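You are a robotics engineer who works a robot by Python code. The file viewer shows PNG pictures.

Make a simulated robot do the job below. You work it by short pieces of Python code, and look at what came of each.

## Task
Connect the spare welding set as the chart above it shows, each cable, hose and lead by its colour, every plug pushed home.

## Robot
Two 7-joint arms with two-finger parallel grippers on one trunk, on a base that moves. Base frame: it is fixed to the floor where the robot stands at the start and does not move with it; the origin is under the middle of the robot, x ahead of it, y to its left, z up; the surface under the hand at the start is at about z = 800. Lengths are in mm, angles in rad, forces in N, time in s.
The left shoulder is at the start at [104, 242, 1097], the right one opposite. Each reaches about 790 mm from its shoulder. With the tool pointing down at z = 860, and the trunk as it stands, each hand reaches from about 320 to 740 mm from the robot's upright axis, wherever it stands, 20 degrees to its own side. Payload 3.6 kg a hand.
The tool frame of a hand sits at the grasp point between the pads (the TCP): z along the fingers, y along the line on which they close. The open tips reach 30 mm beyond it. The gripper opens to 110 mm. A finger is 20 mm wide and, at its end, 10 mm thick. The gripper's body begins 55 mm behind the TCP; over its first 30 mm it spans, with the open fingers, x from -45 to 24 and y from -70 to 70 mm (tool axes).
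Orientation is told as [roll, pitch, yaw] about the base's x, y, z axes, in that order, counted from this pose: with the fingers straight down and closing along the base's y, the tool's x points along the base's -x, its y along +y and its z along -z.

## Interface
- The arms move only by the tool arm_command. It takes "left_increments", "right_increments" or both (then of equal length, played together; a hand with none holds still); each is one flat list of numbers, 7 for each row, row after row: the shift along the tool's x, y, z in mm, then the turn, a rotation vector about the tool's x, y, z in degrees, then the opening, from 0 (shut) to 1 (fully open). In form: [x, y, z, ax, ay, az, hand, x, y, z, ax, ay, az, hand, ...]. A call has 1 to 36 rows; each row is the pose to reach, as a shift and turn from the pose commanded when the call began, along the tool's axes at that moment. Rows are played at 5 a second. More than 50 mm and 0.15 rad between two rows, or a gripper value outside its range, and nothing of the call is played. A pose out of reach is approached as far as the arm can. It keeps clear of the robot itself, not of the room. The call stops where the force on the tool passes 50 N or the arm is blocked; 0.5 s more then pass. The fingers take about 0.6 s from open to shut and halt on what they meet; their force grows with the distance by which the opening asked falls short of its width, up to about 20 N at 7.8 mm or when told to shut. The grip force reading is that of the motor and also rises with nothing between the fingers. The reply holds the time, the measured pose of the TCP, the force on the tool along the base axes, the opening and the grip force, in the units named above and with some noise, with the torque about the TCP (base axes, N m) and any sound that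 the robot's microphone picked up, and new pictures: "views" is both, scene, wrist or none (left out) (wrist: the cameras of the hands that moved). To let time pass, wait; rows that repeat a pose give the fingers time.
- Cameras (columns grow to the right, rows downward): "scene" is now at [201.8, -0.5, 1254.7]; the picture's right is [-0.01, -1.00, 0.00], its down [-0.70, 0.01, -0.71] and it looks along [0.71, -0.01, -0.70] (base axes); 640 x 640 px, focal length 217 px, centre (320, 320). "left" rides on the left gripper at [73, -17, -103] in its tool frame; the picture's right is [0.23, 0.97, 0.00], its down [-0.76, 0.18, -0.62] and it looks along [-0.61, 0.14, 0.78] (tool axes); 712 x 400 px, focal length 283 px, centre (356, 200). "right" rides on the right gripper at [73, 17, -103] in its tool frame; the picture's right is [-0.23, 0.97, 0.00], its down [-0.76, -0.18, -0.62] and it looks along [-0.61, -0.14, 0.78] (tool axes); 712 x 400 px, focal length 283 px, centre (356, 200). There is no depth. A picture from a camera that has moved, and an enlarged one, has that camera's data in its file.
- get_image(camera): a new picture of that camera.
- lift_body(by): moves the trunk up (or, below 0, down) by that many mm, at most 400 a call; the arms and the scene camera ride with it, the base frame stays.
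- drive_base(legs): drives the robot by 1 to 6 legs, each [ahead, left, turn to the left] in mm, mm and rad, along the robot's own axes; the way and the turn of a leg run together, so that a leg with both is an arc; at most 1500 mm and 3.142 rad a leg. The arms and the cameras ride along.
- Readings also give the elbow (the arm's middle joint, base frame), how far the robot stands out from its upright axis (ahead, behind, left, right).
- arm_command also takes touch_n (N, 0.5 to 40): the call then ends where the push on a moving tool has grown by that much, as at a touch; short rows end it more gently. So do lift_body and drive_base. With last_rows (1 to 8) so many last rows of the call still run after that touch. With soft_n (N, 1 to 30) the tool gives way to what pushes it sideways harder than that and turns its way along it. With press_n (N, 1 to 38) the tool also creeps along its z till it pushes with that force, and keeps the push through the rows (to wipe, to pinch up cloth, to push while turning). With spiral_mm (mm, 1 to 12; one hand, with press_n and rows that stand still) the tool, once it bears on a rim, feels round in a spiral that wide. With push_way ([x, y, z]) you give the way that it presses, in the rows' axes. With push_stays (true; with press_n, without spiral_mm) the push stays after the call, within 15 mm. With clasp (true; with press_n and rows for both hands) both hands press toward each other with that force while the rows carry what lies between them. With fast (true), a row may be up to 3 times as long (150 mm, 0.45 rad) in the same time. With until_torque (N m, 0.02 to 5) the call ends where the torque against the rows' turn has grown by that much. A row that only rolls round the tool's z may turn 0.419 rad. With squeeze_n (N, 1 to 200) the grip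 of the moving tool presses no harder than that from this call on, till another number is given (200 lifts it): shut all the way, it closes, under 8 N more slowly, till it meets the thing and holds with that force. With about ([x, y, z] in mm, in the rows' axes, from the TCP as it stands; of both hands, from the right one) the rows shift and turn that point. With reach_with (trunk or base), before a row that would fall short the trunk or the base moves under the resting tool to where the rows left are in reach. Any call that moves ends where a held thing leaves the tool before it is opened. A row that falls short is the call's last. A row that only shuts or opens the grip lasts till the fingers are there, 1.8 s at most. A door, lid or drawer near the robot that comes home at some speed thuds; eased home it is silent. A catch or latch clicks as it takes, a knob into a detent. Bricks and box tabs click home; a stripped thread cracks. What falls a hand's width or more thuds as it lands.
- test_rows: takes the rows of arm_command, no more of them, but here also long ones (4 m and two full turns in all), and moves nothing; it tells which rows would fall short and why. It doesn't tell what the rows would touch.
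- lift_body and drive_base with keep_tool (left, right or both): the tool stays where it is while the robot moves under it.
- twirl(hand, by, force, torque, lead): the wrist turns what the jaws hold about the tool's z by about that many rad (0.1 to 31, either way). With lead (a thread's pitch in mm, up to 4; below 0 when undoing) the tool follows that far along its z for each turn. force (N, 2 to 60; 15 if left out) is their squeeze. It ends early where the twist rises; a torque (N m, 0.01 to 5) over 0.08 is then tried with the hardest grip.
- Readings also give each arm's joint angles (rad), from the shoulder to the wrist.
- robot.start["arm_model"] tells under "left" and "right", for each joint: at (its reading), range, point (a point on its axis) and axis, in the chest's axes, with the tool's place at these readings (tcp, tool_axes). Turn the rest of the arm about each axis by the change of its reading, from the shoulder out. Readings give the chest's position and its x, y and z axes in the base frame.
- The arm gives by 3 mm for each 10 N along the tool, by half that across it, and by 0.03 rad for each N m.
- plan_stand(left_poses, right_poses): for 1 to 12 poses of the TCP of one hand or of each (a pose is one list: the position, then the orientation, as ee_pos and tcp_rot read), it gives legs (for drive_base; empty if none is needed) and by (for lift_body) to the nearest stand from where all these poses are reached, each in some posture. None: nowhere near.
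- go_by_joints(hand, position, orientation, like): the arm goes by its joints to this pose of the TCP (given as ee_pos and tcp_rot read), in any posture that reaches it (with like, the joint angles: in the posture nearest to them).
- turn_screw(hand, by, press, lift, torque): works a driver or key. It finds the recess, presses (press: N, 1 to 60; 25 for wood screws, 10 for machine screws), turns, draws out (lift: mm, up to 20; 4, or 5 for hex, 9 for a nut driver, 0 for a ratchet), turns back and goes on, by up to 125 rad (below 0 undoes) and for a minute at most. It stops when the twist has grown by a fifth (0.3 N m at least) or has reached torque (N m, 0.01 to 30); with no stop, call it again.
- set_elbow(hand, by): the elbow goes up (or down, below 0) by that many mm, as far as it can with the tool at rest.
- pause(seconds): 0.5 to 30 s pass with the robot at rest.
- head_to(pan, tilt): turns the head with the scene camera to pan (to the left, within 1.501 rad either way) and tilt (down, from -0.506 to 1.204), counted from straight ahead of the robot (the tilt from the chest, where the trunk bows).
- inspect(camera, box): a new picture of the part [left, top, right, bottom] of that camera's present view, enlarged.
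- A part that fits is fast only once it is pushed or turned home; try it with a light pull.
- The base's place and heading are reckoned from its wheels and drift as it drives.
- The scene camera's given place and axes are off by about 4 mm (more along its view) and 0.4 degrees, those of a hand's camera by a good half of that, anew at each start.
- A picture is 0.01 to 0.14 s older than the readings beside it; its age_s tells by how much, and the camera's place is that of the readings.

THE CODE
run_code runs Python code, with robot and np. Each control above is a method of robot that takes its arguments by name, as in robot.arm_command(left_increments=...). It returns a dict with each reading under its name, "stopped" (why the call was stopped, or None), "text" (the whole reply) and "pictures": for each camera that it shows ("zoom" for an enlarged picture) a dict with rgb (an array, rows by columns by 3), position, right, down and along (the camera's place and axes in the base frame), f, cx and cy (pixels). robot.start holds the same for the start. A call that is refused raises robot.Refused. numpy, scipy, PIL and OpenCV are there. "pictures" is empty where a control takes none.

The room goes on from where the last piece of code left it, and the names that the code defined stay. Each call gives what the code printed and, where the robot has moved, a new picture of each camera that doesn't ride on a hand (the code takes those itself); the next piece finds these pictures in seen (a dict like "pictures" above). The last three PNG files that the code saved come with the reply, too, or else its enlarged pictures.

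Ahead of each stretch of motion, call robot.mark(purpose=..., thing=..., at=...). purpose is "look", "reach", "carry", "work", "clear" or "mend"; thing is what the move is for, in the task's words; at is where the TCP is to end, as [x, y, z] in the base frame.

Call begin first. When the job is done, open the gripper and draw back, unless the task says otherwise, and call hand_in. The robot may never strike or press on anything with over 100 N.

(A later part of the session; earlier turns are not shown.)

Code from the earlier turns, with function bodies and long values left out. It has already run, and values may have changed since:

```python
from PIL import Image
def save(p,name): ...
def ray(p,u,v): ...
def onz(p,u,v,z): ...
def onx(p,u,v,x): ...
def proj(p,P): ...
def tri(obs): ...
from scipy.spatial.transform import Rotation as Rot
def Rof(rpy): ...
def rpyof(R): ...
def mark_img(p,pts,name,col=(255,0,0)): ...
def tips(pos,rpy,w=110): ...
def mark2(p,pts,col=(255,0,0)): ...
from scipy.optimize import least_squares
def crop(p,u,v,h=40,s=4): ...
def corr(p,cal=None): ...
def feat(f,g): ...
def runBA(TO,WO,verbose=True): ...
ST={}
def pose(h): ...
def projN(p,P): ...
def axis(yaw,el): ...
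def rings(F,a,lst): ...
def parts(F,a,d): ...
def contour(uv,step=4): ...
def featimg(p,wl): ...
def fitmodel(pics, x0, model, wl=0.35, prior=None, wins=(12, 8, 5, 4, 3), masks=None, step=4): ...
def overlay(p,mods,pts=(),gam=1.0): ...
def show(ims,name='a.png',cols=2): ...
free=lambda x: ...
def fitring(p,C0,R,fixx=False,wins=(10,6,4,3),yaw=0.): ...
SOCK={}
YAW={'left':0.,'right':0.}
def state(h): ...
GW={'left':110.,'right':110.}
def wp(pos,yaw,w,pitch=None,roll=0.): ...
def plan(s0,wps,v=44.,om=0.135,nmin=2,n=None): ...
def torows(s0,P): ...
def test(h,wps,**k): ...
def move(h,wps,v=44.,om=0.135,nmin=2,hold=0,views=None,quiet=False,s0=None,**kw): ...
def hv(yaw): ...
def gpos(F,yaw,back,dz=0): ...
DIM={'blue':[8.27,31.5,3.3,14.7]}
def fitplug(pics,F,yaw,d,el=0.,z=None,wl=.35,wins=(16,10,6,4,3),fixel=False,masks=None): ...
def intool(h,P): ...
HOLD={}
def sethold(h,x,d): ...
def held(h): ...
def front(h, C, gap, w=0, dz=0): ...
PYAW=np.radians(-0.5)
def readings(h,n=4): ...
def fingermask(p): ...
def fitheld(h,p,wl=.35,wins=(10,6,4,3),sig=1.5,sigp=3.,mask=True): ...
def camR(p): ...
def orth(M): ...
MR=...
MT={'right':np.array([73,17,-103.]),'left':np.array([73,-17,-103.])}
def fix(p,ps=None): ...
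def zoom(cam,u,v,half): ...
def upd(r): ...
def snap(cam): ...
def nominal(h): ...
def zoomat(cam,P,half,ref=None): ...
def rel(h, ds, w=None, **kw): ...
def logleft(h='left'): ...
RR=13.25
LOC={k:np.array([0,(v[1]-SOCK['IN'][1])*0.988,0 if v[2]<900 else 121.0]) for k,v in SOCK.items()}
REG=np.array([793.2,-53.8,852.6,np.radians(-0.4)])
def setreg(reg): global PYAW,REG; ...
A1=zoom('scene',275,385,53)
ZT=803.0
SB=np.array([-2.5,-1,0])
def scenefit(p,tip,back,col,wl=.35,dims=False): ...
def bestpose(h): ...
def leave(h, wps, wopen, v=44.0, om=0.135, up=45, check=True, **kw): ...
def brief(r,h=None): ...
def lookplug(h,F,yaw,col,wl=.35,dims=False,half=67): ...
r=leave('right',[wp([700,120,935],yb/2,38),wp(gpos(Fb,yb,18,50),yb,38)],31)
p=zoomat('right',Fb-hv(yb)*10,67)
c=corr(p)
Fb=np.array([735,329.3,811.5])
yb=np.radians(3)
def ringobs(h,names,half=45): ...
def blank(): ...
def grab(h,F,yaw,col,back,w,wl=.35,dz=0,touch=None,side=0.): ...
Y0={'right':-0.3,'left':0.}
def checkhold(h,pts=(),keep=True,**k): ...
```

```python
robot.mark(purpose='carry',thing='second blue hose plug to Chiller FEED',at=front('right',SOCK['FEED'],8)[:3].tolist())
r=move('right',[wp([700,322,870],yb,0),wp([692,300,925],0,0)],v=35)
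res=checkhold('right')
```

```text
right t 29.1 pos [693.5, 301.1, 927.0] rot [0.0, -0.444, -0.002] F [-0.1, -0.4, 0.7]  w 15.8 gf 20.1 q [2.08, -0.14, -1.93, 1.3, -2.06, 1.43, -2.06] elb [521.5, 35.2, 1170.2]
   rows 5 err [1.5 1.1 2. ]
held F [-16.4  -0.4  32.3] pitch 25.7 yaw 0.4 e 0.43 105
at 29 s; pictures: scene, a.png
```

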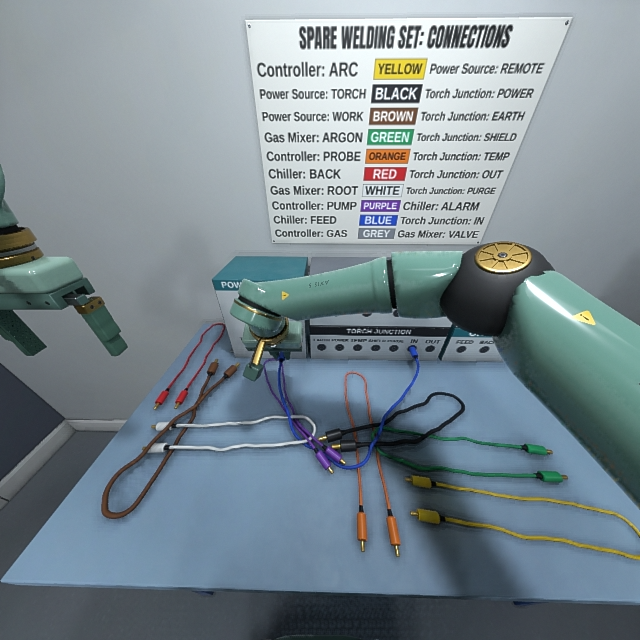

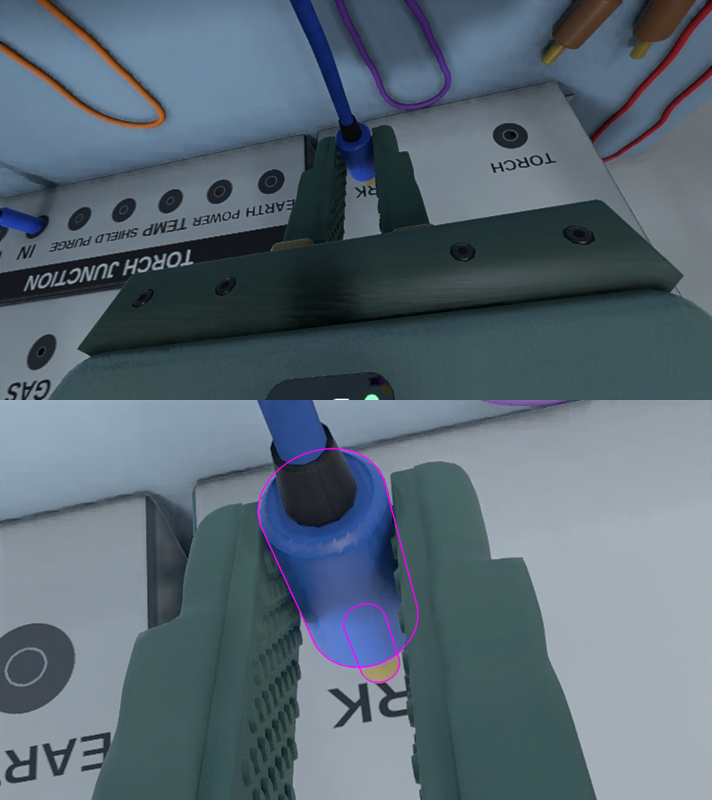

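```python
def aim(h,nm,nb=()):
    bestpose(h)
    p,mod=checkhold(h,pts=[SOCK[nm]])
    o=ringobs(h,nb)
    good=[v[0]-SOCK[k] for k,v in o.items() if v[1]<0.25 and v[2]>=60]
    Cn=SOCK[nm]+(np.mean(good,0) if good else 0)
    q=zoomat(h,Cn,45)
    x,e,n=fitring(q,Cn,RR,wins=(10,6,4,3) if good else (20,10,6,4,3),yaw=PYAW)
    tip=mod[0]+mod[1]*mod[2][3]
    print(nm,'ring',None if x is None else x[:3],round(e,2),n,'| from neighbours',Cn,'| map',SOCK[nm],'| tip',tip)
    C=x[:3] if x is not None and n>=22 and e<.2 and np.linalg.norm(x[:3]-Cn)<(3 if good else 7) else Cn
    print('  use',C,'tip->hole',C-tip)
    show([snap(h)['rgb'],overlay(p,[mod],[C],gam=.6)],cols=1)
    return C
def carry(h,nm,via,gap=9,v=42,check=True,om=.135):
    t=front(h,SOCK[nm],gap);s0=state(h)
    ref=via[-1][5] if len(via) else s0[5]
    t[5]+=2*np.pi*np.round((ref-t[5])/(2*np.pi))
    a=t.copy();a[:3]+=[-22,0,7]
    wps=list(via)+[a,t]
    if check:
        tx=robot.test_rows(**{h+'_increments':torows(s0,plan(s0,wps,v,om))})['text']
        if 'every row is in reach' not in tx: print('NOT MOVED',tx);return None
    return move(h,wps,v=v,om=om)
r=carry('right','FEED',[wp([680,130,1015],0,0),wp([690,-90,985],0,0)])
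if r: C=aim('right','FEED',['BACK','OUT'])
```

```text
right t 32.9 pos [738.7, -195.8, 872.7] rot [-0.001, -0.441, -0.008] F [-1.4, 0.5, -0.1]  w 15.7 gf 20.0 q [2.04, 1.06, -2.09, 1.58, -2.0, 1.03, -2.8] elb [398.9, -296.7, 1131.7]
   rows 16 err [-0.8 -0.8 -1.9]
held F [-16.6  -0.5  32.1] pitch 24.5 yaw 0.1 e 0.43 106
BACK [ 791.4 -259.9  851.8] d [-0.4  1.5 -0.8] 0.07 56
OUT [ 792.6 -103.9  852. ] d [-0.2  2.1 -0.6] 0.08 72
FEED ring [ 791.1 -193.8  852.2] 0.04 25 | from neighbours [ 792.  -193.6  852. ] | map [ 792.2 -195.7  852.6] | tip [ 781.7 -196.7  852.2]
  use [ 791.1 -193.8  852.2] tip->hole [ 9.4  2.9 -0. ]
at 33 s; pictures: scene, a.png
```

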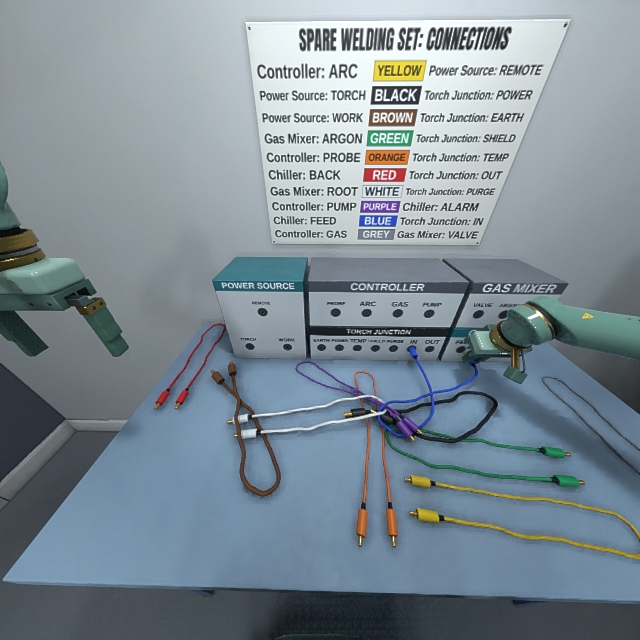

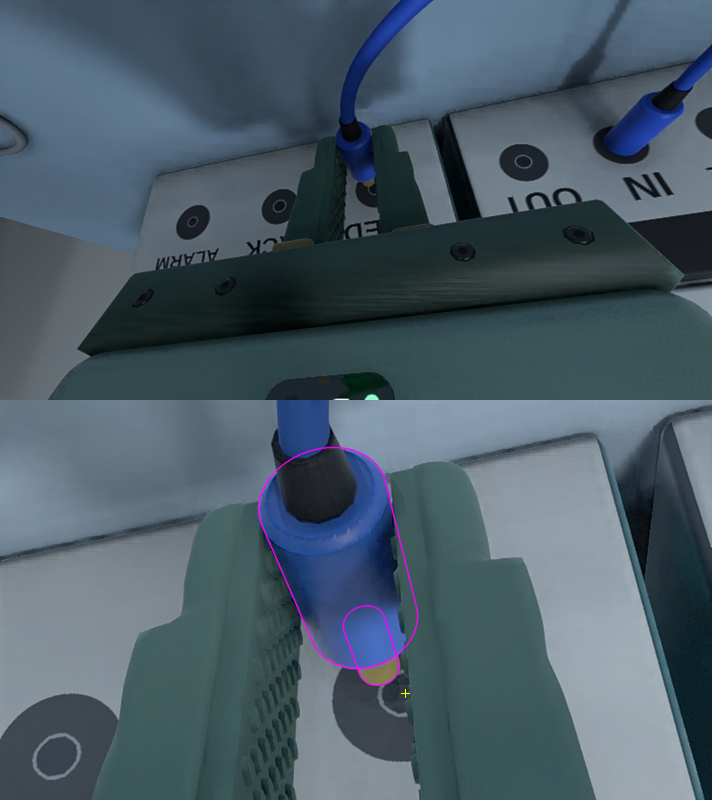

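```python
def seatcheck(h,nm,nb):
    bestpose(h);p,mod=checkhold(h,keep=False)
    o=ringobs(h,nb);good=[v[0]-SOCK[k] for k,v in o.items() if v[1]<0.25 and v[2]>=50]
    if good: print('  face - socket',mod[0]-(SOCK[nm]+np.mean(good,0)))
    show([snap(h)['rgb'],overlay(p,[mod],gam=.6)],cols=1)
def insert(h,nm,C,nb=(),touch=16,over=6,pull=True,thing=None):
    H=HOLD[h];Lp=H['d'][3];s0=state(h)
    gs=[5,2,-1]+list(np.arange(-5,-Lp+2,-4.))+list(np.arange(-Lp,-Lp-over-.1,-2.))
    P=np.array([front(h,C,g) for g in gs]);P[:,5]+=2*np.pi*np.round((s0[5]-P[0,5])/(2*np.pi))
    robot.mark(purpose='work',thing=thing or H['col']+' plug into '+nm,at=front(h,C,-Lp)[:3].tolist())
    r=upd(robot.arm_command(**{h+'_increments':torows(s0,P)},touch_n=touch));brief(r,h);bestpose(h)
    F,_,_=held(h);gap=(C-F)@hv(PYAW);print('  gap to panel',round(gap,1))
    snapd='snap' in r['text'] or 'click' in r['text']
    if pull and snapd and gap<2.5:
        f=np.array(r[h+'_contact_force'])@hv(PYAW);d=(6-f)/2.9
        r=rel(h,[-hv(PYAW)*d*k for k in(.5,1,1,1)])
    seatcheck(h,nm,nb)
    return r
r=insert('right','FEED',C,['BACK','OUT','ALARM'])
```

```text
right t 35.2 pos [763.9, -192.7, 873.5] rot [-0.003, -0.418, -0.011] F [-11.4, -0.3, -2.0]  w 15.7 gf 19.9 q [2.01, 0.97, -2.06, 1.43, -1.91, 1.05, -2.89] elb [421.0, -278.7, 1128.6]
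  STOP: None ['heard: snap']
  gap to panel -1.2
right t 36.1 pos [763.7, -193.0, 873.2] rot [-0.001, -0.428, -0.005] F [0.7, 0.7, -2.5] [0.05, 0.37, -3.34] M [-0.01, 0.11, -0.08] w 15.7 | None []
held F [-17.   -0.4  32. ] pitch 22.3 yaw 0.4 e 0.68 101
BACK [ 790.7 -259.5  851.2] d [-1.1  1.9 -1.4] 0.06 72
OUT [ 792.  -103.7  851.4] d [-0.9  2.3 -1.2] 0.08 72
ALARM [ 790.2 -325.3  851.2] d [-1.1  1.9 -1.4] 0.06 72
  face - socket [ 0.9 -0.1  0.3]
at 36 s; pictures: scene, a.png
```

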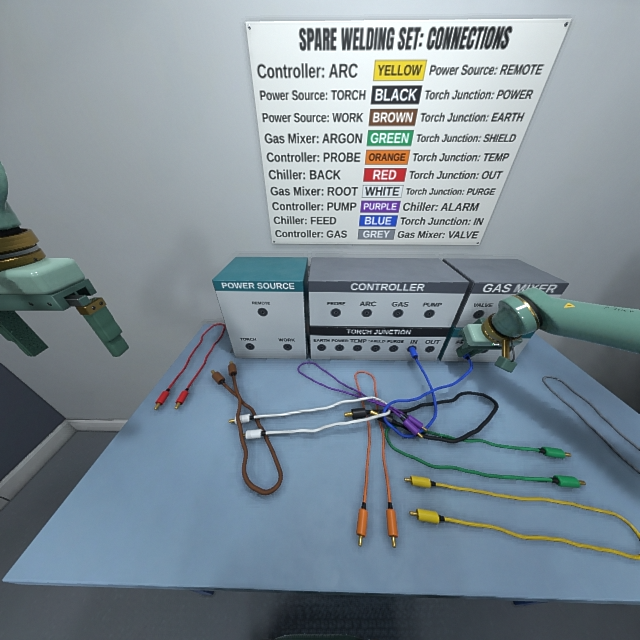

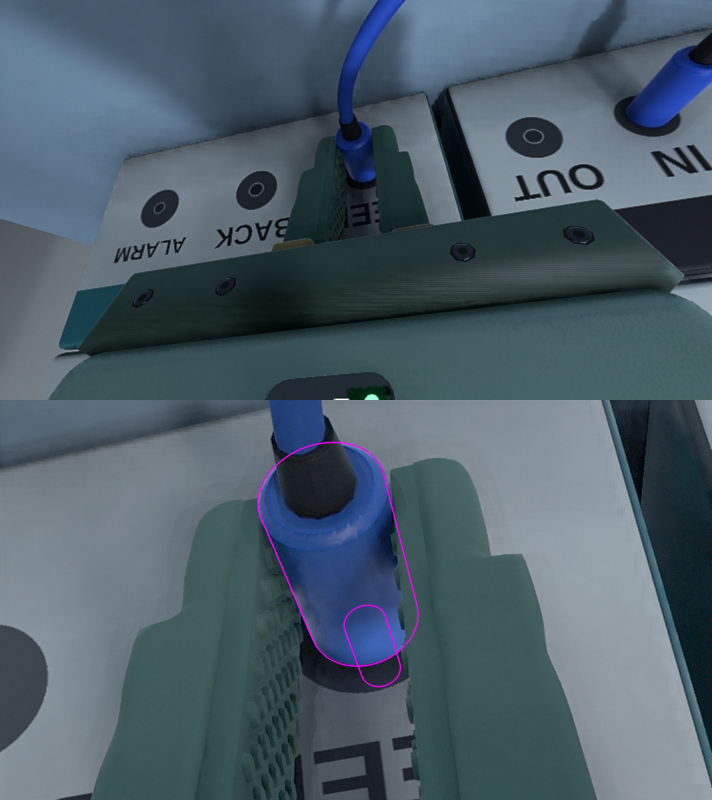

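```python
r=rel('right',[[-1.5,0,0],[-2.8,0,0],[-2.8,0,0],[-2.8,0,0]])
A1=zoom('scene',395,415,56)
A2=zoom('scene',255,420,80)
A3=zoom('scene',420,430,130)
```

```text
right t 37.0 pos [763.7, -193.3, 873.3] rot [-0.004, -0.434, -0.006] F [9.2, -1.4, -4.2] [8.17, -2.41, -4.43] M [-0.02, -0.07, -0.19] w 15.7 | None []
at 37 s; pictures: scene, 155_zoom.png, 156_zoom.png, 157_zoom.png
```

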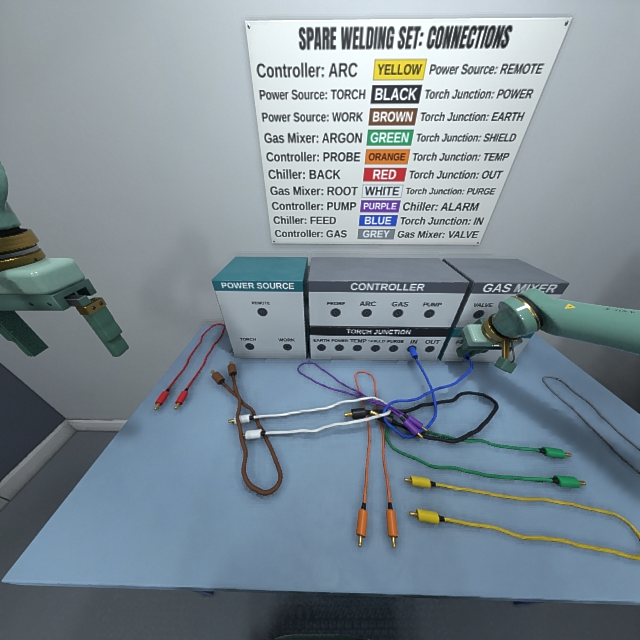

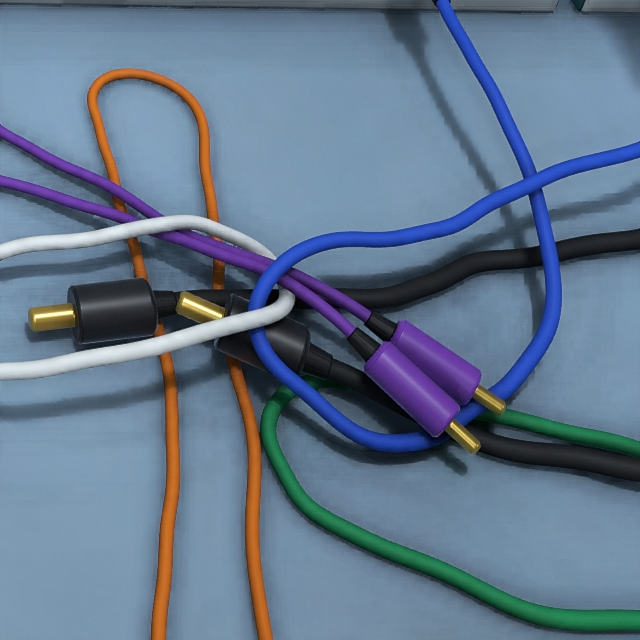

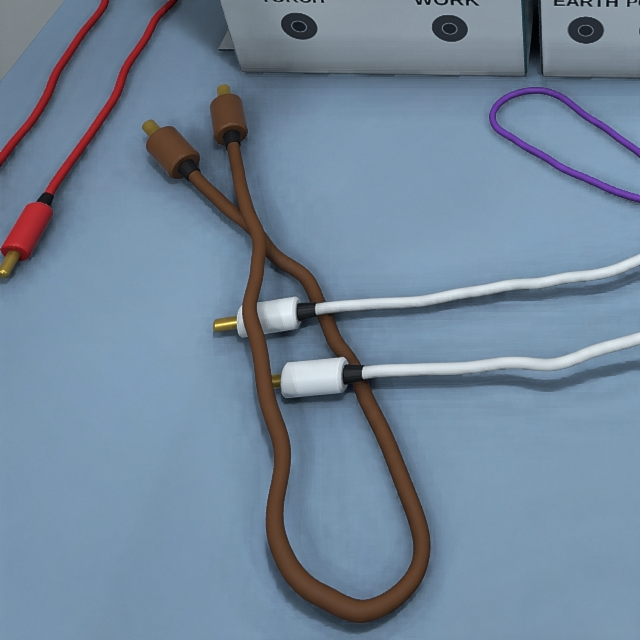

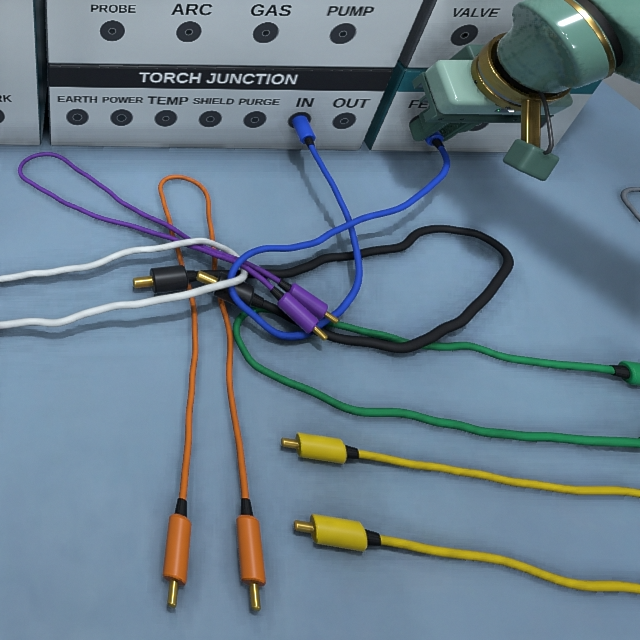

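```python
B1=zoom('scene',226,375,53)
show([B1['rgb']])
def px(p,q,uv): 
    o,d=ray(q,*uv);return proj(p,p['position']+d*500)
Fr1,yr1,d1,m1=scenefit(B1,px(B1,A2,(224,87)),px(B1,A2,(232,133)),'brown',dims=[12,32,4.8,17],wl=.5)
Fr2,yr2,d2,m2=scenefit(B1,px(B1,A2,(149,123)),px(B1,A2,(186,168)),'brown',dims=[12,32,4.8,17],wl=.5)
show([overlay(B1,[m1,m2])])
print(r['text'])
```

```text
dims [10.65, 31.52, 4.22, 17.8]
brown F [755.1 464.8 813.7] yaw 25.7 e 0.02 51
dims [10.72, 33.09, 4.33, 19.9]
brown F [722.1 497.8 813.7] yaw 48.6 e 0.03 57
t: 37.0
left_ee_pos: [551.1, 556.3, 1085.1]
left_tcp_rot: [0.0, 0.002, 0.009]
left_contact_force: [0.1, -0.3, -0.2]
left_mean force: [0.19, 0.17, -0.18]
left_moment: [-0.02, 0.0, -0.01]
left_grip_width: 109.8
left_grip_force: 0.0
left_joint angles: [2.443, 1.199, -1.758, 1.941, 2.84, -2.381, 1.674]
left_elbow: [337.8, 726.5, 1179.5]
right_ee_pos: [763.7, -193.3, 873.3]
right_tcp_rot: [-0.004, -0.434, -0.006]
right_contact_force: [9.2, -1.4, -4.2]
right_mean force: [8.17, -2.41, -4.43]
right_moment: [-0.02, -0.07, -0.19]
right_grip_width: 15.7
right_grip_force: 19.9
right_joint angles: [2.012, 0.986, -2.065, 1.464, -1.932, 1.037, -2.864]
right_elbow: [420.0, -282.6, 1129.5]
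right joints allow a turn about the tool's z of: [6.109, -0.175]
trunk travel left (down, up): [-217.0, 546.0]
robot x, y, heading: [122.5, 200.1, 0.006]
stands out: [661.0, 310.0, 590.0, 559.0]
chest position: [204.4, 204.3, 1105.5]
chest axes: [[0.973, 0.0075, -0.2308], [-0.0076, 1.0, 0.0004], [0.2308, 0.0013, 0.973]]
head pan, tilt: [0.0, 0.602]
at 37 s; pictures: a.png
```

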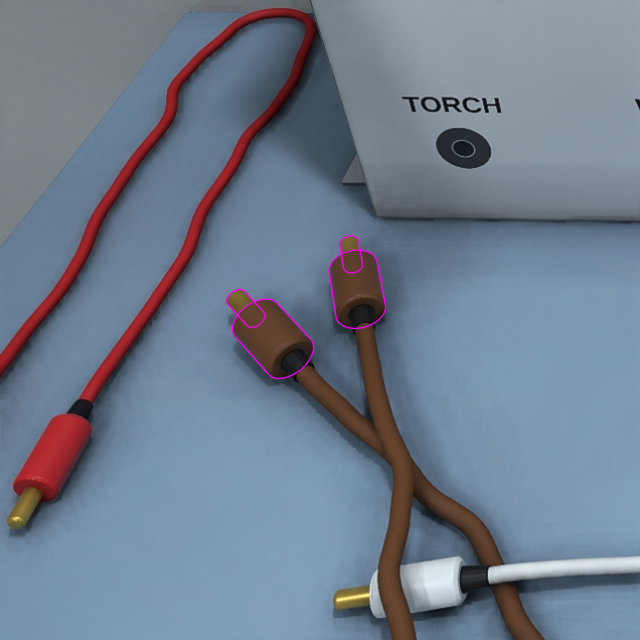

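```python
DIM['brown']=[10.8,32.2,4.3,18.8]
def pathfor(h,wps,wopen=None,v=44.,om=.135,up=45):
    s0=state(h)
    if wopen is None: return s0,plan(s0,wps,v,om)
    R=Rof(s0[3:6]);s1=s0.copy();s1[6]=wopen;a=s1.copy();a[:3]-=R[:,2]*up
    return s0,np.vstack([s1,plan(s1,[a]+list(wps),v,om)])
def both(pl,pr,check=True,delay=(0,0),**kw):
    Ps=[np.vstack([p[0]]*d+[p[1]]) for p,d in zip((pl,pr),delay)]
    n=max(len(P) for P in Ps);assert n<=36,n;a={}
    for h,p,P in zip(('left','right'),(pl,pr),Ps):
        P=np.vstack([P]+[P[-1:]]*(n-len(P)));a[h+'_increments']=torows(p[0],P)
    if check:
        t=robot.test_rows(**a)['text']
        if 'every row is in reach' not in t or 'short' in t: print('NOT MOVED',t);return None
    r=upd(robot.arm_command(**a,**kw))
    for h,P in zip(('left','right'),Ps): GW[h]=P[-1,6];YAW[h]=P[-1,5]
    brief(r);print('rows',n);return r
robot.mark(purpose='reach',thing='brown cable plug',at=gpos(Fr1,yr1,18.5).tolist())
r=both(pathfor('left',[wp(gpos(Fr1,yr1,18.5,50),yr1,42)]),pathfor('right',[wp([600,-150,1000],-0.3,31)],wopen=31))
if r: x=lookplug('left',Fr1,yr1,'brown',wl=.5,dims=True)
```

```text
left t 40.6 pos [728.7, 451.3, 884.5] rot [0.001, -0.436, 0.448] F [0.0, 0.1, 0.5]  w 42.0 gf 0.2 q [1.82, 0.73, -1.74, 1.71, 1.61, -1.63, 1.99] elb [469.6, 634.6, 1103.8]
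right t 40.6 pos [594.6, -148.8, 1001.0] rot [-0.001, -0.431, -0.299] F [-0.1, 0.0, 0.5]  w 30.8 gf 0.0 q [2.48, 1.32, -2.05, 2.24, -2.28, 1.75, -2.47] elb [314.6, -330.9, 1156.9]
rows 8
  dims [754.2 463.5 814. ] [25.8 -0. ] [10.96, 31.12, 4.34, 18.04] 0.07 123
flat [754.2 463.5 814. ] [25.8 -0. ] 0.75 123
free [754.2 463.5 813.9] [25.8  0. ] 0.07 124
at 41 s; pictures: scene, a.png
```

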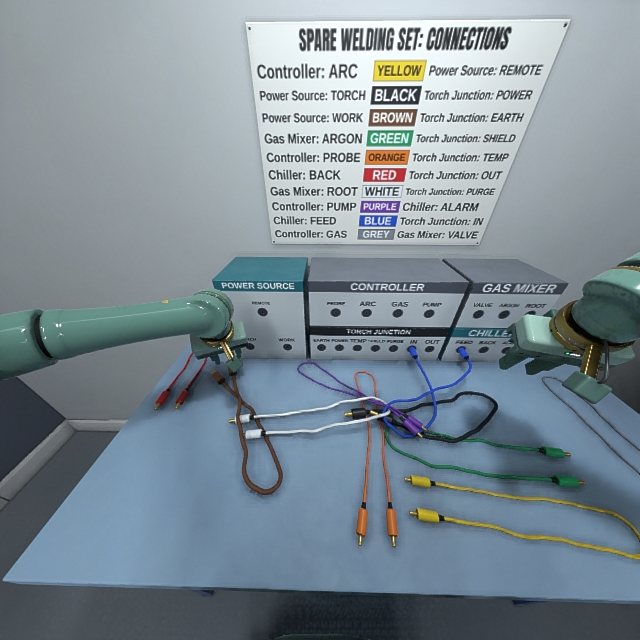

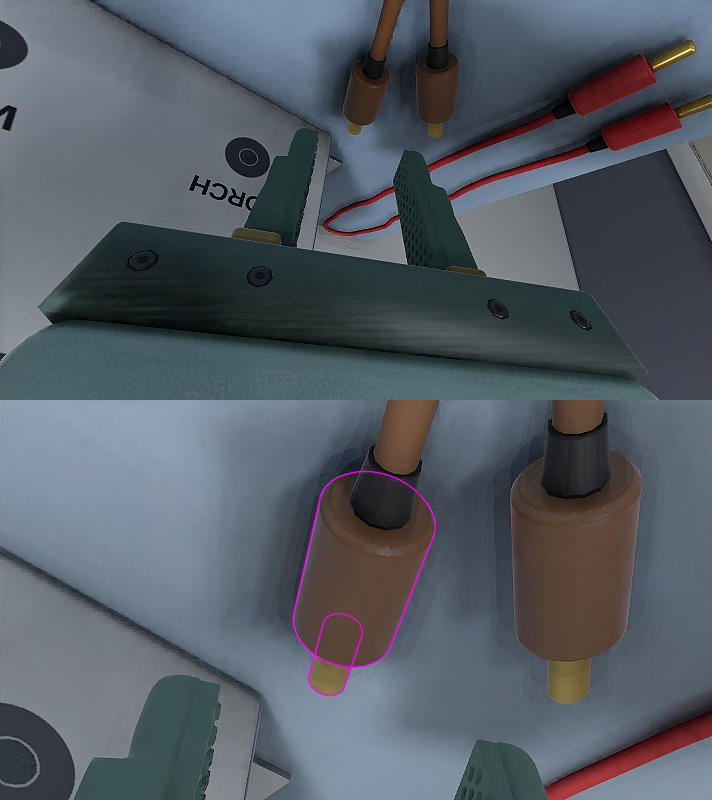

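```python
res=grab('left',x[:3],x[3],'brown',18.5,34,wl=.5,dz=0.7,touch=5)
if res is not None and abs(ST['left_grip_width']-20.7)<1.5:
    robot.mark(purpose='carry',thing='brown cable plug to Torch Junction EARTH',at=front('left',SOCK['EARTH'],9)[:3].tolist())
    r=carry('left','EARTH',[wp([715,445,885],0.4,0),wp([690,330,950],0.15,0)])
    if r: C=aim('left','EARTH',['WORK','POWER','TEMP'])
```

```text
left t 43.1 pos [727.5, 452.8, 831.7] rot [0.002, -0.436, 0.449] F [0.8, -0.1, 0.2]  w 34.3 gf 0.1 q [1.72, 0.72, -1.76, 1.67, 1.48, -1.54, 1.98] elb [473.9, 629.8, 1073.9]
left t 44.2 pos [728.4, 452.8, 831.5] rot [0.002, -0.436, 0.447] F [0.2, 0.1, 1.2] [-0.15, 0.33, 0.57] M [-0.03, -0.03, 0.02] w 20.5 | None []
held F [-17.4   0.1  28.2] pitch 24.6 yaw 0.3 e 0.27 106
left t 47.0 pos [738.4, 208.4, 872.4] rot [0.0, -0.436, -0.01] F [0.3, -0.2, -0.2]  w 20.5 gf 19.9 q [1.74, 0.15, -1.69, 1.38, 1.57, -1.54, 1.75] elb [530.6, 465.5, 1085.9]
   rows 11 err [-2.   1.8  1.5]
held F [-17.8   0.2  28.5] pitch 24.5 yaw 0.2 e 0.46 106
WORK [795.7 307.  852.3] d [-0.   2.2 -0.3] 0.08 72
POWER [795.1 154.7 852.3] d [ 0.5  0.2 -0.3] 0.08 72
TEMP [794.9 102.2 852.3] d [ 0.6 -0.4 -0.3] 0.09 72
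EARTH ring [795.4 207.2 852.3] 0.16 27 | from neighbours [795.4 207.  852.3] | map [795.  206.4 852.6] | tip [785.1 208.1 853.6]
  use [795.4 207.2 852.3] tip->hole [10.3 -0.9 -1.2]
at 47 s; pictures: scene, a.png
```

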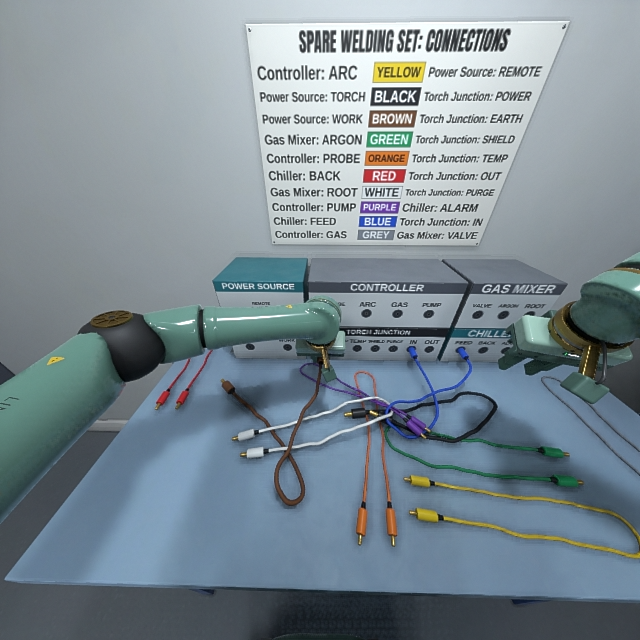

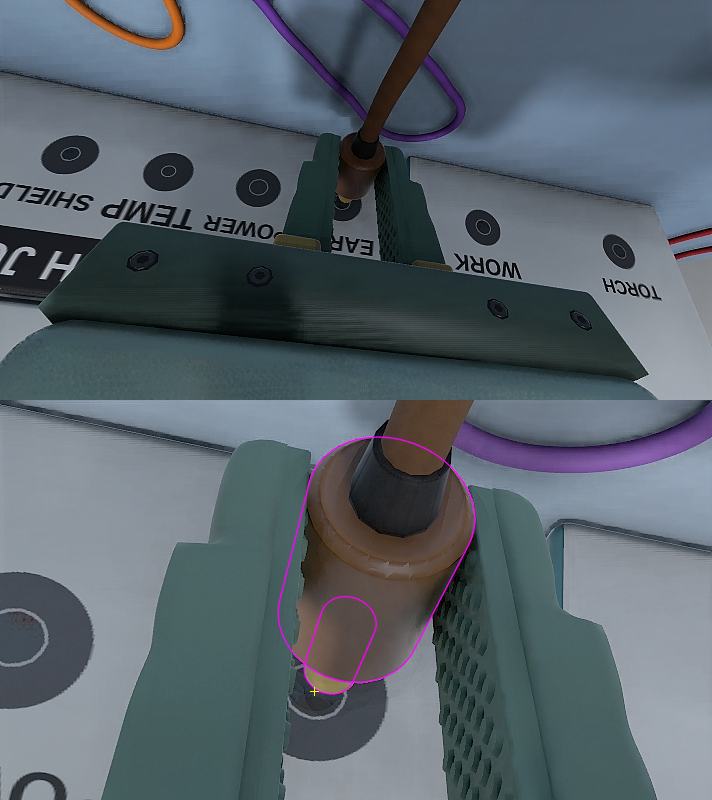

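```python
def insert(h,nm,C,nb=(),touch=18,over=6,pull=True,thing=None):
    H=HOLD[h];Lp=H['d'][3];s0=state(h)
    gs=[5,2,-1]+list(np.arange(-5,-Lp+2,-4.))+list(np.arange(-Lp,-Lp-over-.1,-2.))
    P=np.array([front(h,C,g) for g in gs]);P[:,5]+=2*np.pi*np.round((s0[5]-P[0,5])/(2*np.pi))
    robot.mark(purpose='work',thing=thing or H['col']+' plug into '+nm,at=front(h,C,-Lp)[:3].tolist())
    r=upd(robot.arm_command(**{h+'_increments':torows(s0,P)},touch_n=touch));brief(r,h);bestpose(h)
    F,_,_=held(h);gap=(C-F)@hv(PYAW);print('  gap to panel',round(gap,1))
    snapd='snap' in r['text'] or 'click' in r['text']
    if pull and snapd and gap<2.5:
        f=np.array(r[h+'_contact_force'])@hv(PYAW);d=max(0,-f)/2.1+2.3
        r=rel(h,[-hv(PYAW)*d*k for k in(.5,1,1,1)])
    seatcheck(h,nm,nb)
    return r
r=insert('left','EARTH',C,['WORK','POWER'])
A1=zoom('scene',260,430,80)
save(A1,'b.png')
```

```text
left t 49.3 pos [764.7, 206.7, 871.1] rot [0.004, -0.419, 0.001] F [0.3, 2.7, 2.0]  w 20.5 gf 19.8 q [1.73, 0.09, -1.66, 1.21, 1.59, -1.53, 1.64] elb [532.6, 448.7, 1080.5]
  STOP: stopped in row 9 (left hand): the force on the tool changed by as much as was asked; the commanded pose now lies on the row's line, as far along as the tool got ['heard: snap']
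  gap to panel 2.8
held F [-18.2   0.2  28.7] pitch 23.5 yaw -0.0 e 0.36 99
WORK [795.1 307.5 851.2] d [-0.6  2.7 -1.4] 0.1 72
POWER [794.3 155.2 851.3] d [-0.3  0.7 -1.3] 0.13 72
  face - socket [-1.5 -0.7  0.8]
at 49 s; pictures: scene, a.png, b.png
```

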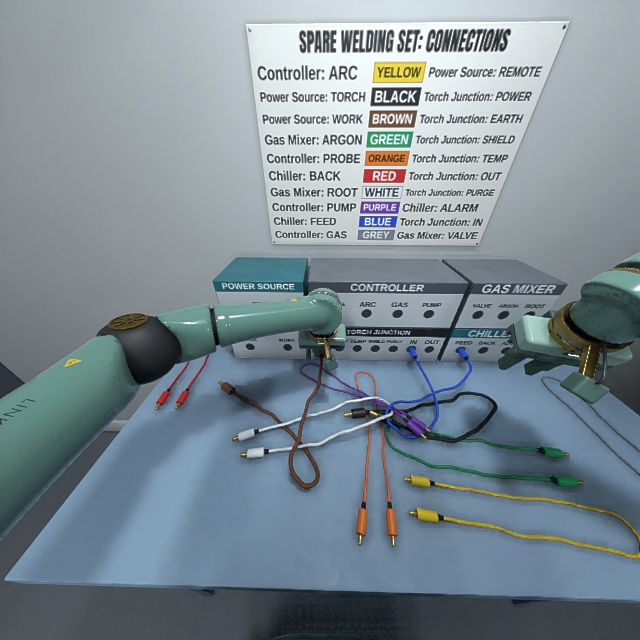

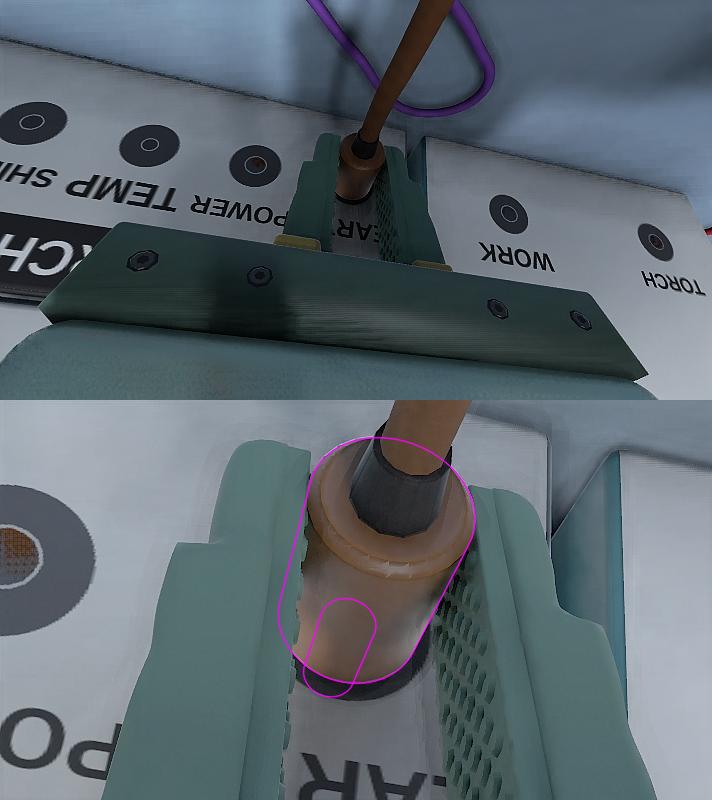

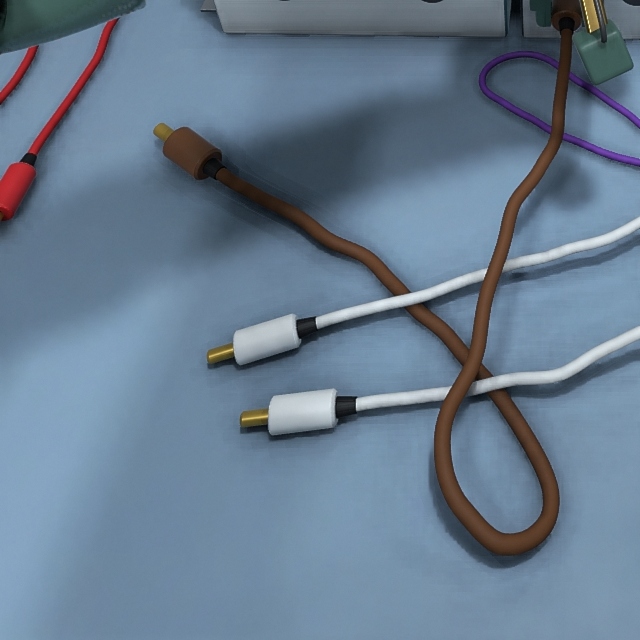

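```python
r=rel('left',[[2,0,0],[4,0,0],[6,0,0],[6,0,0]],touch_n=16)
seatcheck('left','EARTH',['WORK','POWER'])
f=np.array(r['left_contact_force'])@hv(PYAW);d=max(0,-f)/2.1+2.3
r=rel('left',[-hv(PYAW)*d*k for k in(.5,1,1,1)])
seatcheck('left','EARTH',['WORK','POWER'])
```

```text
left t 50.3 pos [764.9, 207.2, 870.7] rot [0.0, -0.416, 0.001] F [-13.9, 7.2, 0.8] None M [0.14, 0.14, 0.16] w 20.5 | None []
held F [-17.9   0.3  28.5] pitch 24.4 yaw 0.2 e 0.4 95
WORK [794.7 307.7 851. ] d [-1.   2.8 -1.6] 0.1 72
POWER [793.9 155.3 851.1] d [-0.8  0.9 -1.5] 0.1 72
  face - socket [-1.  -0.7  0.8]
left t 51.2 pos [765.3, 206.7, 871.5] rot [-0.004, -0.432, -0.004] F [8.7, -0.1, 1.5] [7.56, 0.34, 0.86] M [-0.02, -0.23, -0.07] w 20.5 | None []
held F [-18.2   0.2  28.7] pitch 23.6 yaw 0.0 e 0.34 99
WORK [795.4 306.8 851.8] d [-0.3  1.9 -0.8] 0.08 72
POWER [794.2 154.4 852. ] d [-0.5 -0.1 -0.6] 0.1 72
  face - socket [-0.7 -0.6  0.6]
at 51 s; pictures: scene, a.png
```

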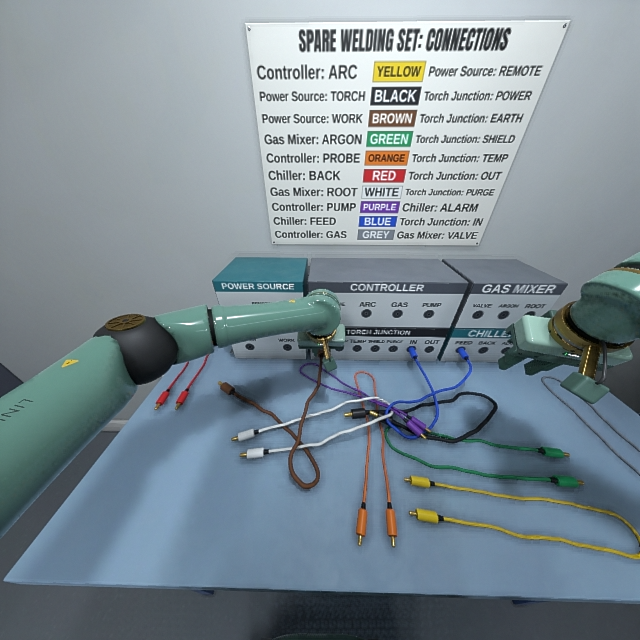

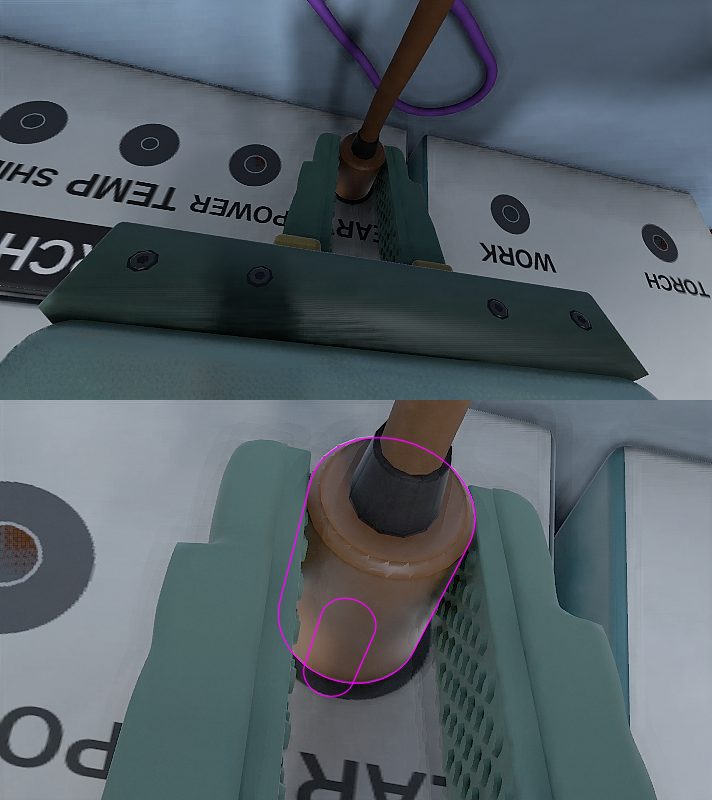

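```python
bestpose('right')
Q1=zoomat('right',[550,30,820],70)
Q0=snap('right')
Q2=zoom('scene',392,420,53)
show([Q0['rgb'],Q1['rgb']],cols=1);save(Q2,'b.png')
```

```text
at 51 s; pictures: a.png, b.png
```

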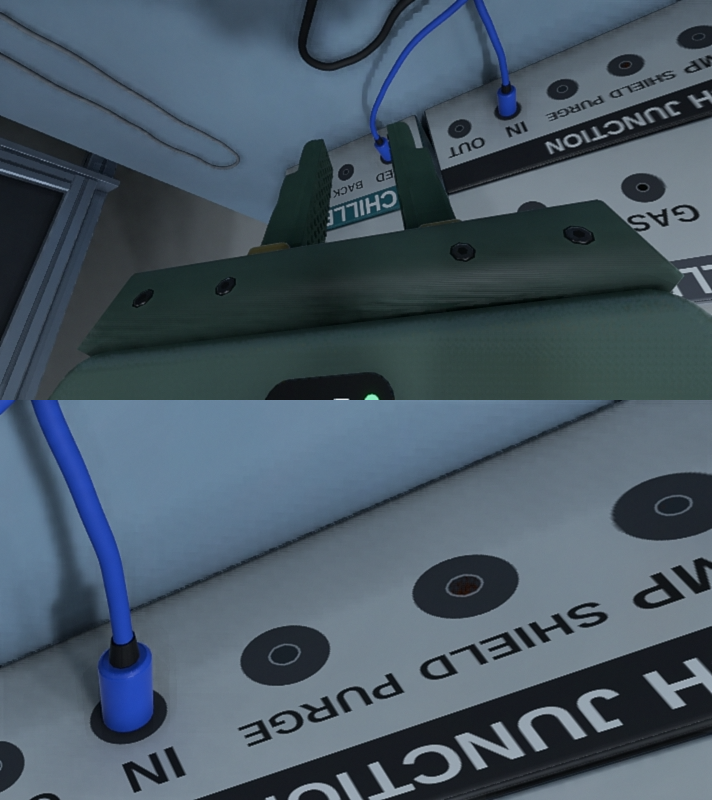

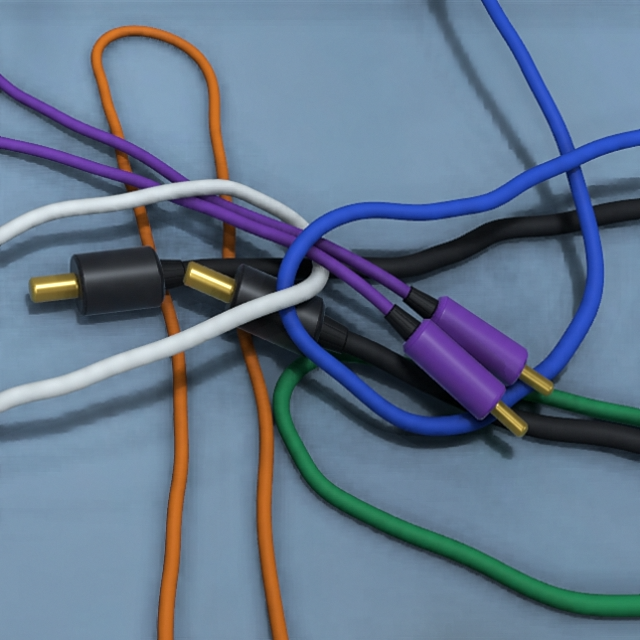

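```python
AM=robot.start['arm_model']
def chest(): return np.array(ST['chest position']),orth(np.array(ST['chest axes']).T)
def fk(h,q,ch=None):
    m=AM[h];T=np.eye(4);pts=[]
    for i in range(7):
        a=np.array(m['axis'][i]);a=a/np.linalg.norm(a);p=np.array(m['point'][i]);Rr=Rot.from_rotvec(a*(q[i]-m['at'][i])).as_matrix()
        pts.append(T[:3,:3]@p+T[:3,3]);E=np.eye(4);E[:3,:3]=Rr;E[:3,3]=p-Rr@p;T=T@E
    P=T[:3,:3]@m['tcp']+T[:3,3];R=T[:3,:3]@orth(np.array(m['tool_axes']).T)
    c,Rc=ch or chest();return c+Rc@P,Rc@R,[c+Rc@p for p in pts]
for h in('left','right'):
    P,R,pts=fk(h,ST[h+'_joint angles']);print(P,ST[h+'_ee_pos'],np.round(rpyof(R),3).tolist(),ST[h+'_tcp_rot'],pts[3])
def ik(h,s,q0,ch=None,wq=None):
    lo,hi=np.array(AM[h]['range']).T;Rt=Rof(s[3:6]);q0=np.array(q0,float)
    wq=np.array([1,1,1,.3,.3,.3,.1]) if wq is None else wq
    def res(q):
        P,R,_=fk(h,q,ch);return np.r_[(P-s[:3])/1.,Rot.from_matrix(R@Rt.T).as_rotvec()*200,(q-q0)*wq]
    o=least_squares(res,np.clip(q0,lo+.02,hi-.02),bounds=(lo+.01,hi-.01),max_nfev=60)
    return o.x,np.linalg.norm(o.fun[:6])
def branches(h,s,base,ch=None):
    out=[]
    for q5 in(-2,-.7,.7,2):
        for q6 in(-1.4,1.4):
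            for q7 in(-2,0,2):
                q,e=ik(h,s,[*base[:4],q5,q6,q7],ch,wq=np.array([2,2,2,.3,.01,.01,.01]))
                if e<.5 and not any(np.abs(q-o).max()<.5 for o in out): out.append(q)
    return [np.round(q,2).tolist() for q in out]
qR=[2.04,.5,-2.0,1.6];qL=[1.75,.4,-1.7,1.5]
for nm,s in [('white',wp([515,320,832],np.radians(100),0)),('PURGE',wp([765,-2,872],0,0)),('ROOT',wp([763,-327,993],0,0)),('ALARM',wp([763,-327,872],0,0)),('purple',wp([540,0,845],np.radians(-140),0)),('black',wp([580,110,832],np.radians(95),0)),('POWER',wp([765,154,872],0,0)),('TORCH',wp([765,415,872],0,0))]:
    print(nm,'R',branches('right',s,qR),'L',branches('left',s,qL))
```

```text
[765.9 207.3 871.9] [np.float64(765.3108185432301), np.float64(206.61157339916565), np.float64(870.9460680645069)] [-0.005, -0.435, -0.002] [np.float64(-0.0028000878420150364), np.float64(-0.43240549391144145), np.float64(-0.0034685426019060855)] [ 534.9  453.  1077.9]
[ 596.4 -148.6 1000.8] [np.float64(595.4830776315663), np.float64(-150.35269138486495), np.float64(1000.4392611653279)] [-0.001, -0.432, -0.299] [np.float64(0.0005238865381117508), np.float64(-0.4307440231571622), np.float64(-0.29975020016367093)] [ 317.9 -331.2 1158.8]
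white R [[2.4, -0.35, -2.5, 1.78, -2.85, -0.22, -1.3], [1.88, 0.06, -1.97, 1.78, -1.78, 0.85, 2.88], [1.88, 0.06, -1.97, 1.78, 1.81, -0.85, 0.19], [0.74, -0.17, -0.82, 1.78, 2.85, 2.42, 1.63]] L [[1.67, 0.34, -1.76, 1.96, -2.51, 2.3, -0.58], [1.67, 0.34, -1.76, 1.96, 2.32, -2.3, -2.04]]
PURGE R [[2.0, 0.62, -2.06, 1.58, -2.12, 1.13, -2.35], [2.0, 0.62, -2.06, 1.58, 1.63, -1.13, 1.4]] L []
ROOT R [[2.18, 1.06, -1.99, 1.08, -1.75, 1.35, 2.75], [2.18, 1.06, -1.99, 1.08, 2.16, -1.35, 0.37]] L []
ALARM R [[1.98, 1.05, -2.12, 1.08, -1.55, 0.98, 2.85], [1.98, 1.05, -2.12, 1.08, 2.12, -0.98, 0.23]] L []
purple R [[1.98, 0.6, -2.08, 1.91, -1.9, 1.83, -0.06], [1.98, 0.6, -2.08, 1.91, 2.39, -1.83, -2.05]] L [[1.66, -0.32, -1.7, 1.0, -1.66, 1.48, 1.51], [1.66, -0.32, -1.7, 1.0, 2.34, -1.48, -0.77]]
black R [[1.97, 0.67, -2.12, 1.97, -1.6, 0.84, 2.4], [1.97, 0.67, -2.12, 1.97, 1.98, -0.84, -0.3], [0.67, 0.21, -0.38, 1.97, 2.85, 2.72, 1.14]] L []
POWER R [[1.94, 0.22, -1.99, 1.38, -2.14, 1.25, -2.2], [1.94, 0.22, -1.99, 1.38, 1.69, -1.25, 1.63]] L [[1.73, -0.07, -1.68, 1.04, -2.42, 1.51, -2.38], [1.69, -0.07, -1.61, 1.04, 1.55, -1.56, 1.63], [1.3, -0.21, -0.87, 1.04, 2.85, 1.96, -2.94]]
TORCH R [] L [[1.77, 0.67, -1.71, 1.57, -2.35, 1.36, -2.52], [1.55, 0.66, -1.4, 1.57, 1.5, -1.57, 1.38], [1.03, 0.33, -0.5, 1.57, 2.85, 2.16, 2.87]]
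at 51 s; pictures: none, as the robot has not moved
```

```python
robot.mark(purpose='mend',thing='brown cable plug, to free the white hose',at=[515,590,880])
r=rel('left',[[-3,0,0],[-6,0,0],[-9,0,0],[-12,0,0],[-16,0,0],[-22,0,0],[-32,0,2]])
bestpose('left');res=checkhold('left',wins=(16,10,6,4,3),sig=3)
wps=[wp([690,230,930],0.1,0),wp([600,310,1050],0.5,0),wp([515,480,1020],1.0,0),wp([515,590,880],1.15,0)]
_=test('left',wps)
```

```text
left t 53.0 pos [728.4, 205.6, 872.5] rot [-0.003, -0.422, -0.003] F [-0.5, 0.5, -0.3] None M [0.05, -0.03, -0.05] w 20.5 | None ['heard: pop']
held F [-17.8   0.1  28.5] pitch 24.3 yaw -0.0 e 0.47 106
16 every row is in reach
at 53 s; pictures: scene, a.png
```

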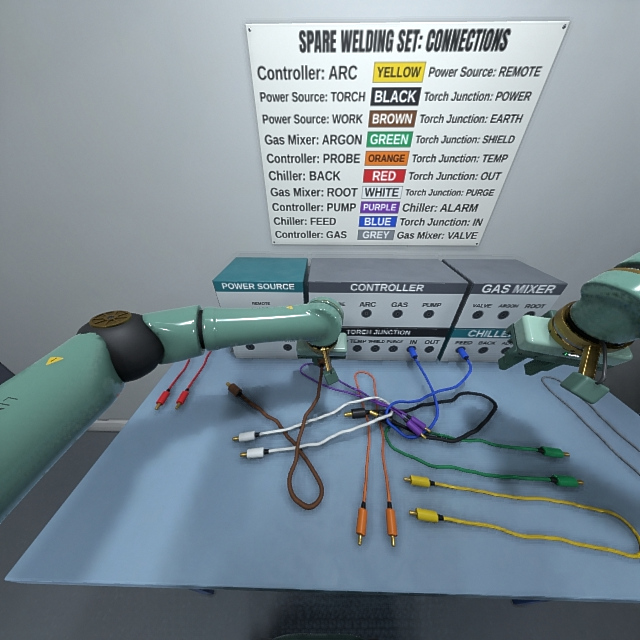

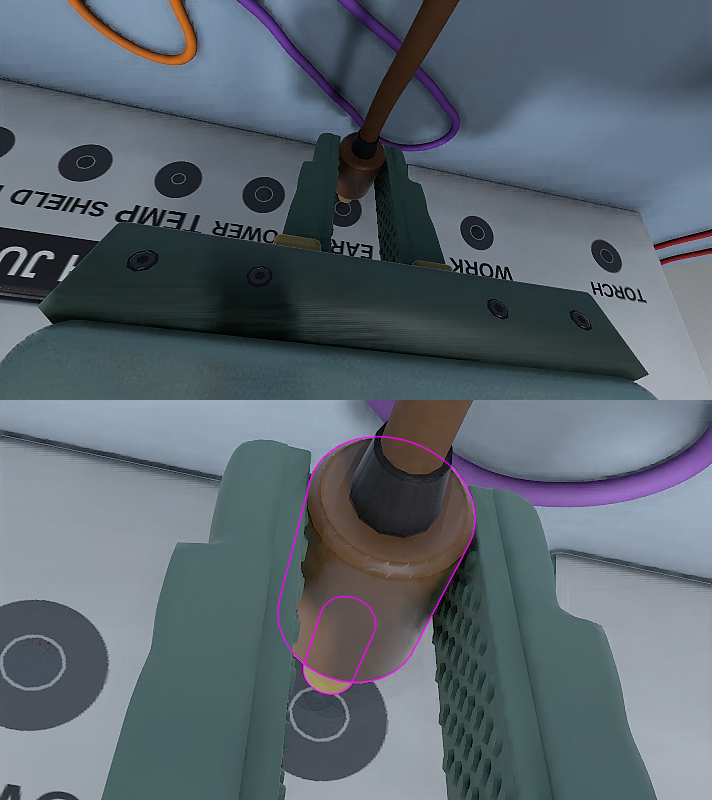

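```python
r=move('left',wps,v=38)
A1=zoom('scene',260,450,130)
```

```text
left t 57.1 pos [515.6, 592.2, 879.3] rot [0.001, -0.433, 1.146] F [0.2, -0.1, -0.7]  w 20.5 gf 19.8 q [2.16, 1.33, -2.17, 2.38, 1.73, -1.95, 2.85] elb [316.1, 743.5, 1125.2]
   rows 18 err [ 0.6  2.2 -0.7]
at 57 s; pictures: scene, 218_zoom.png
```

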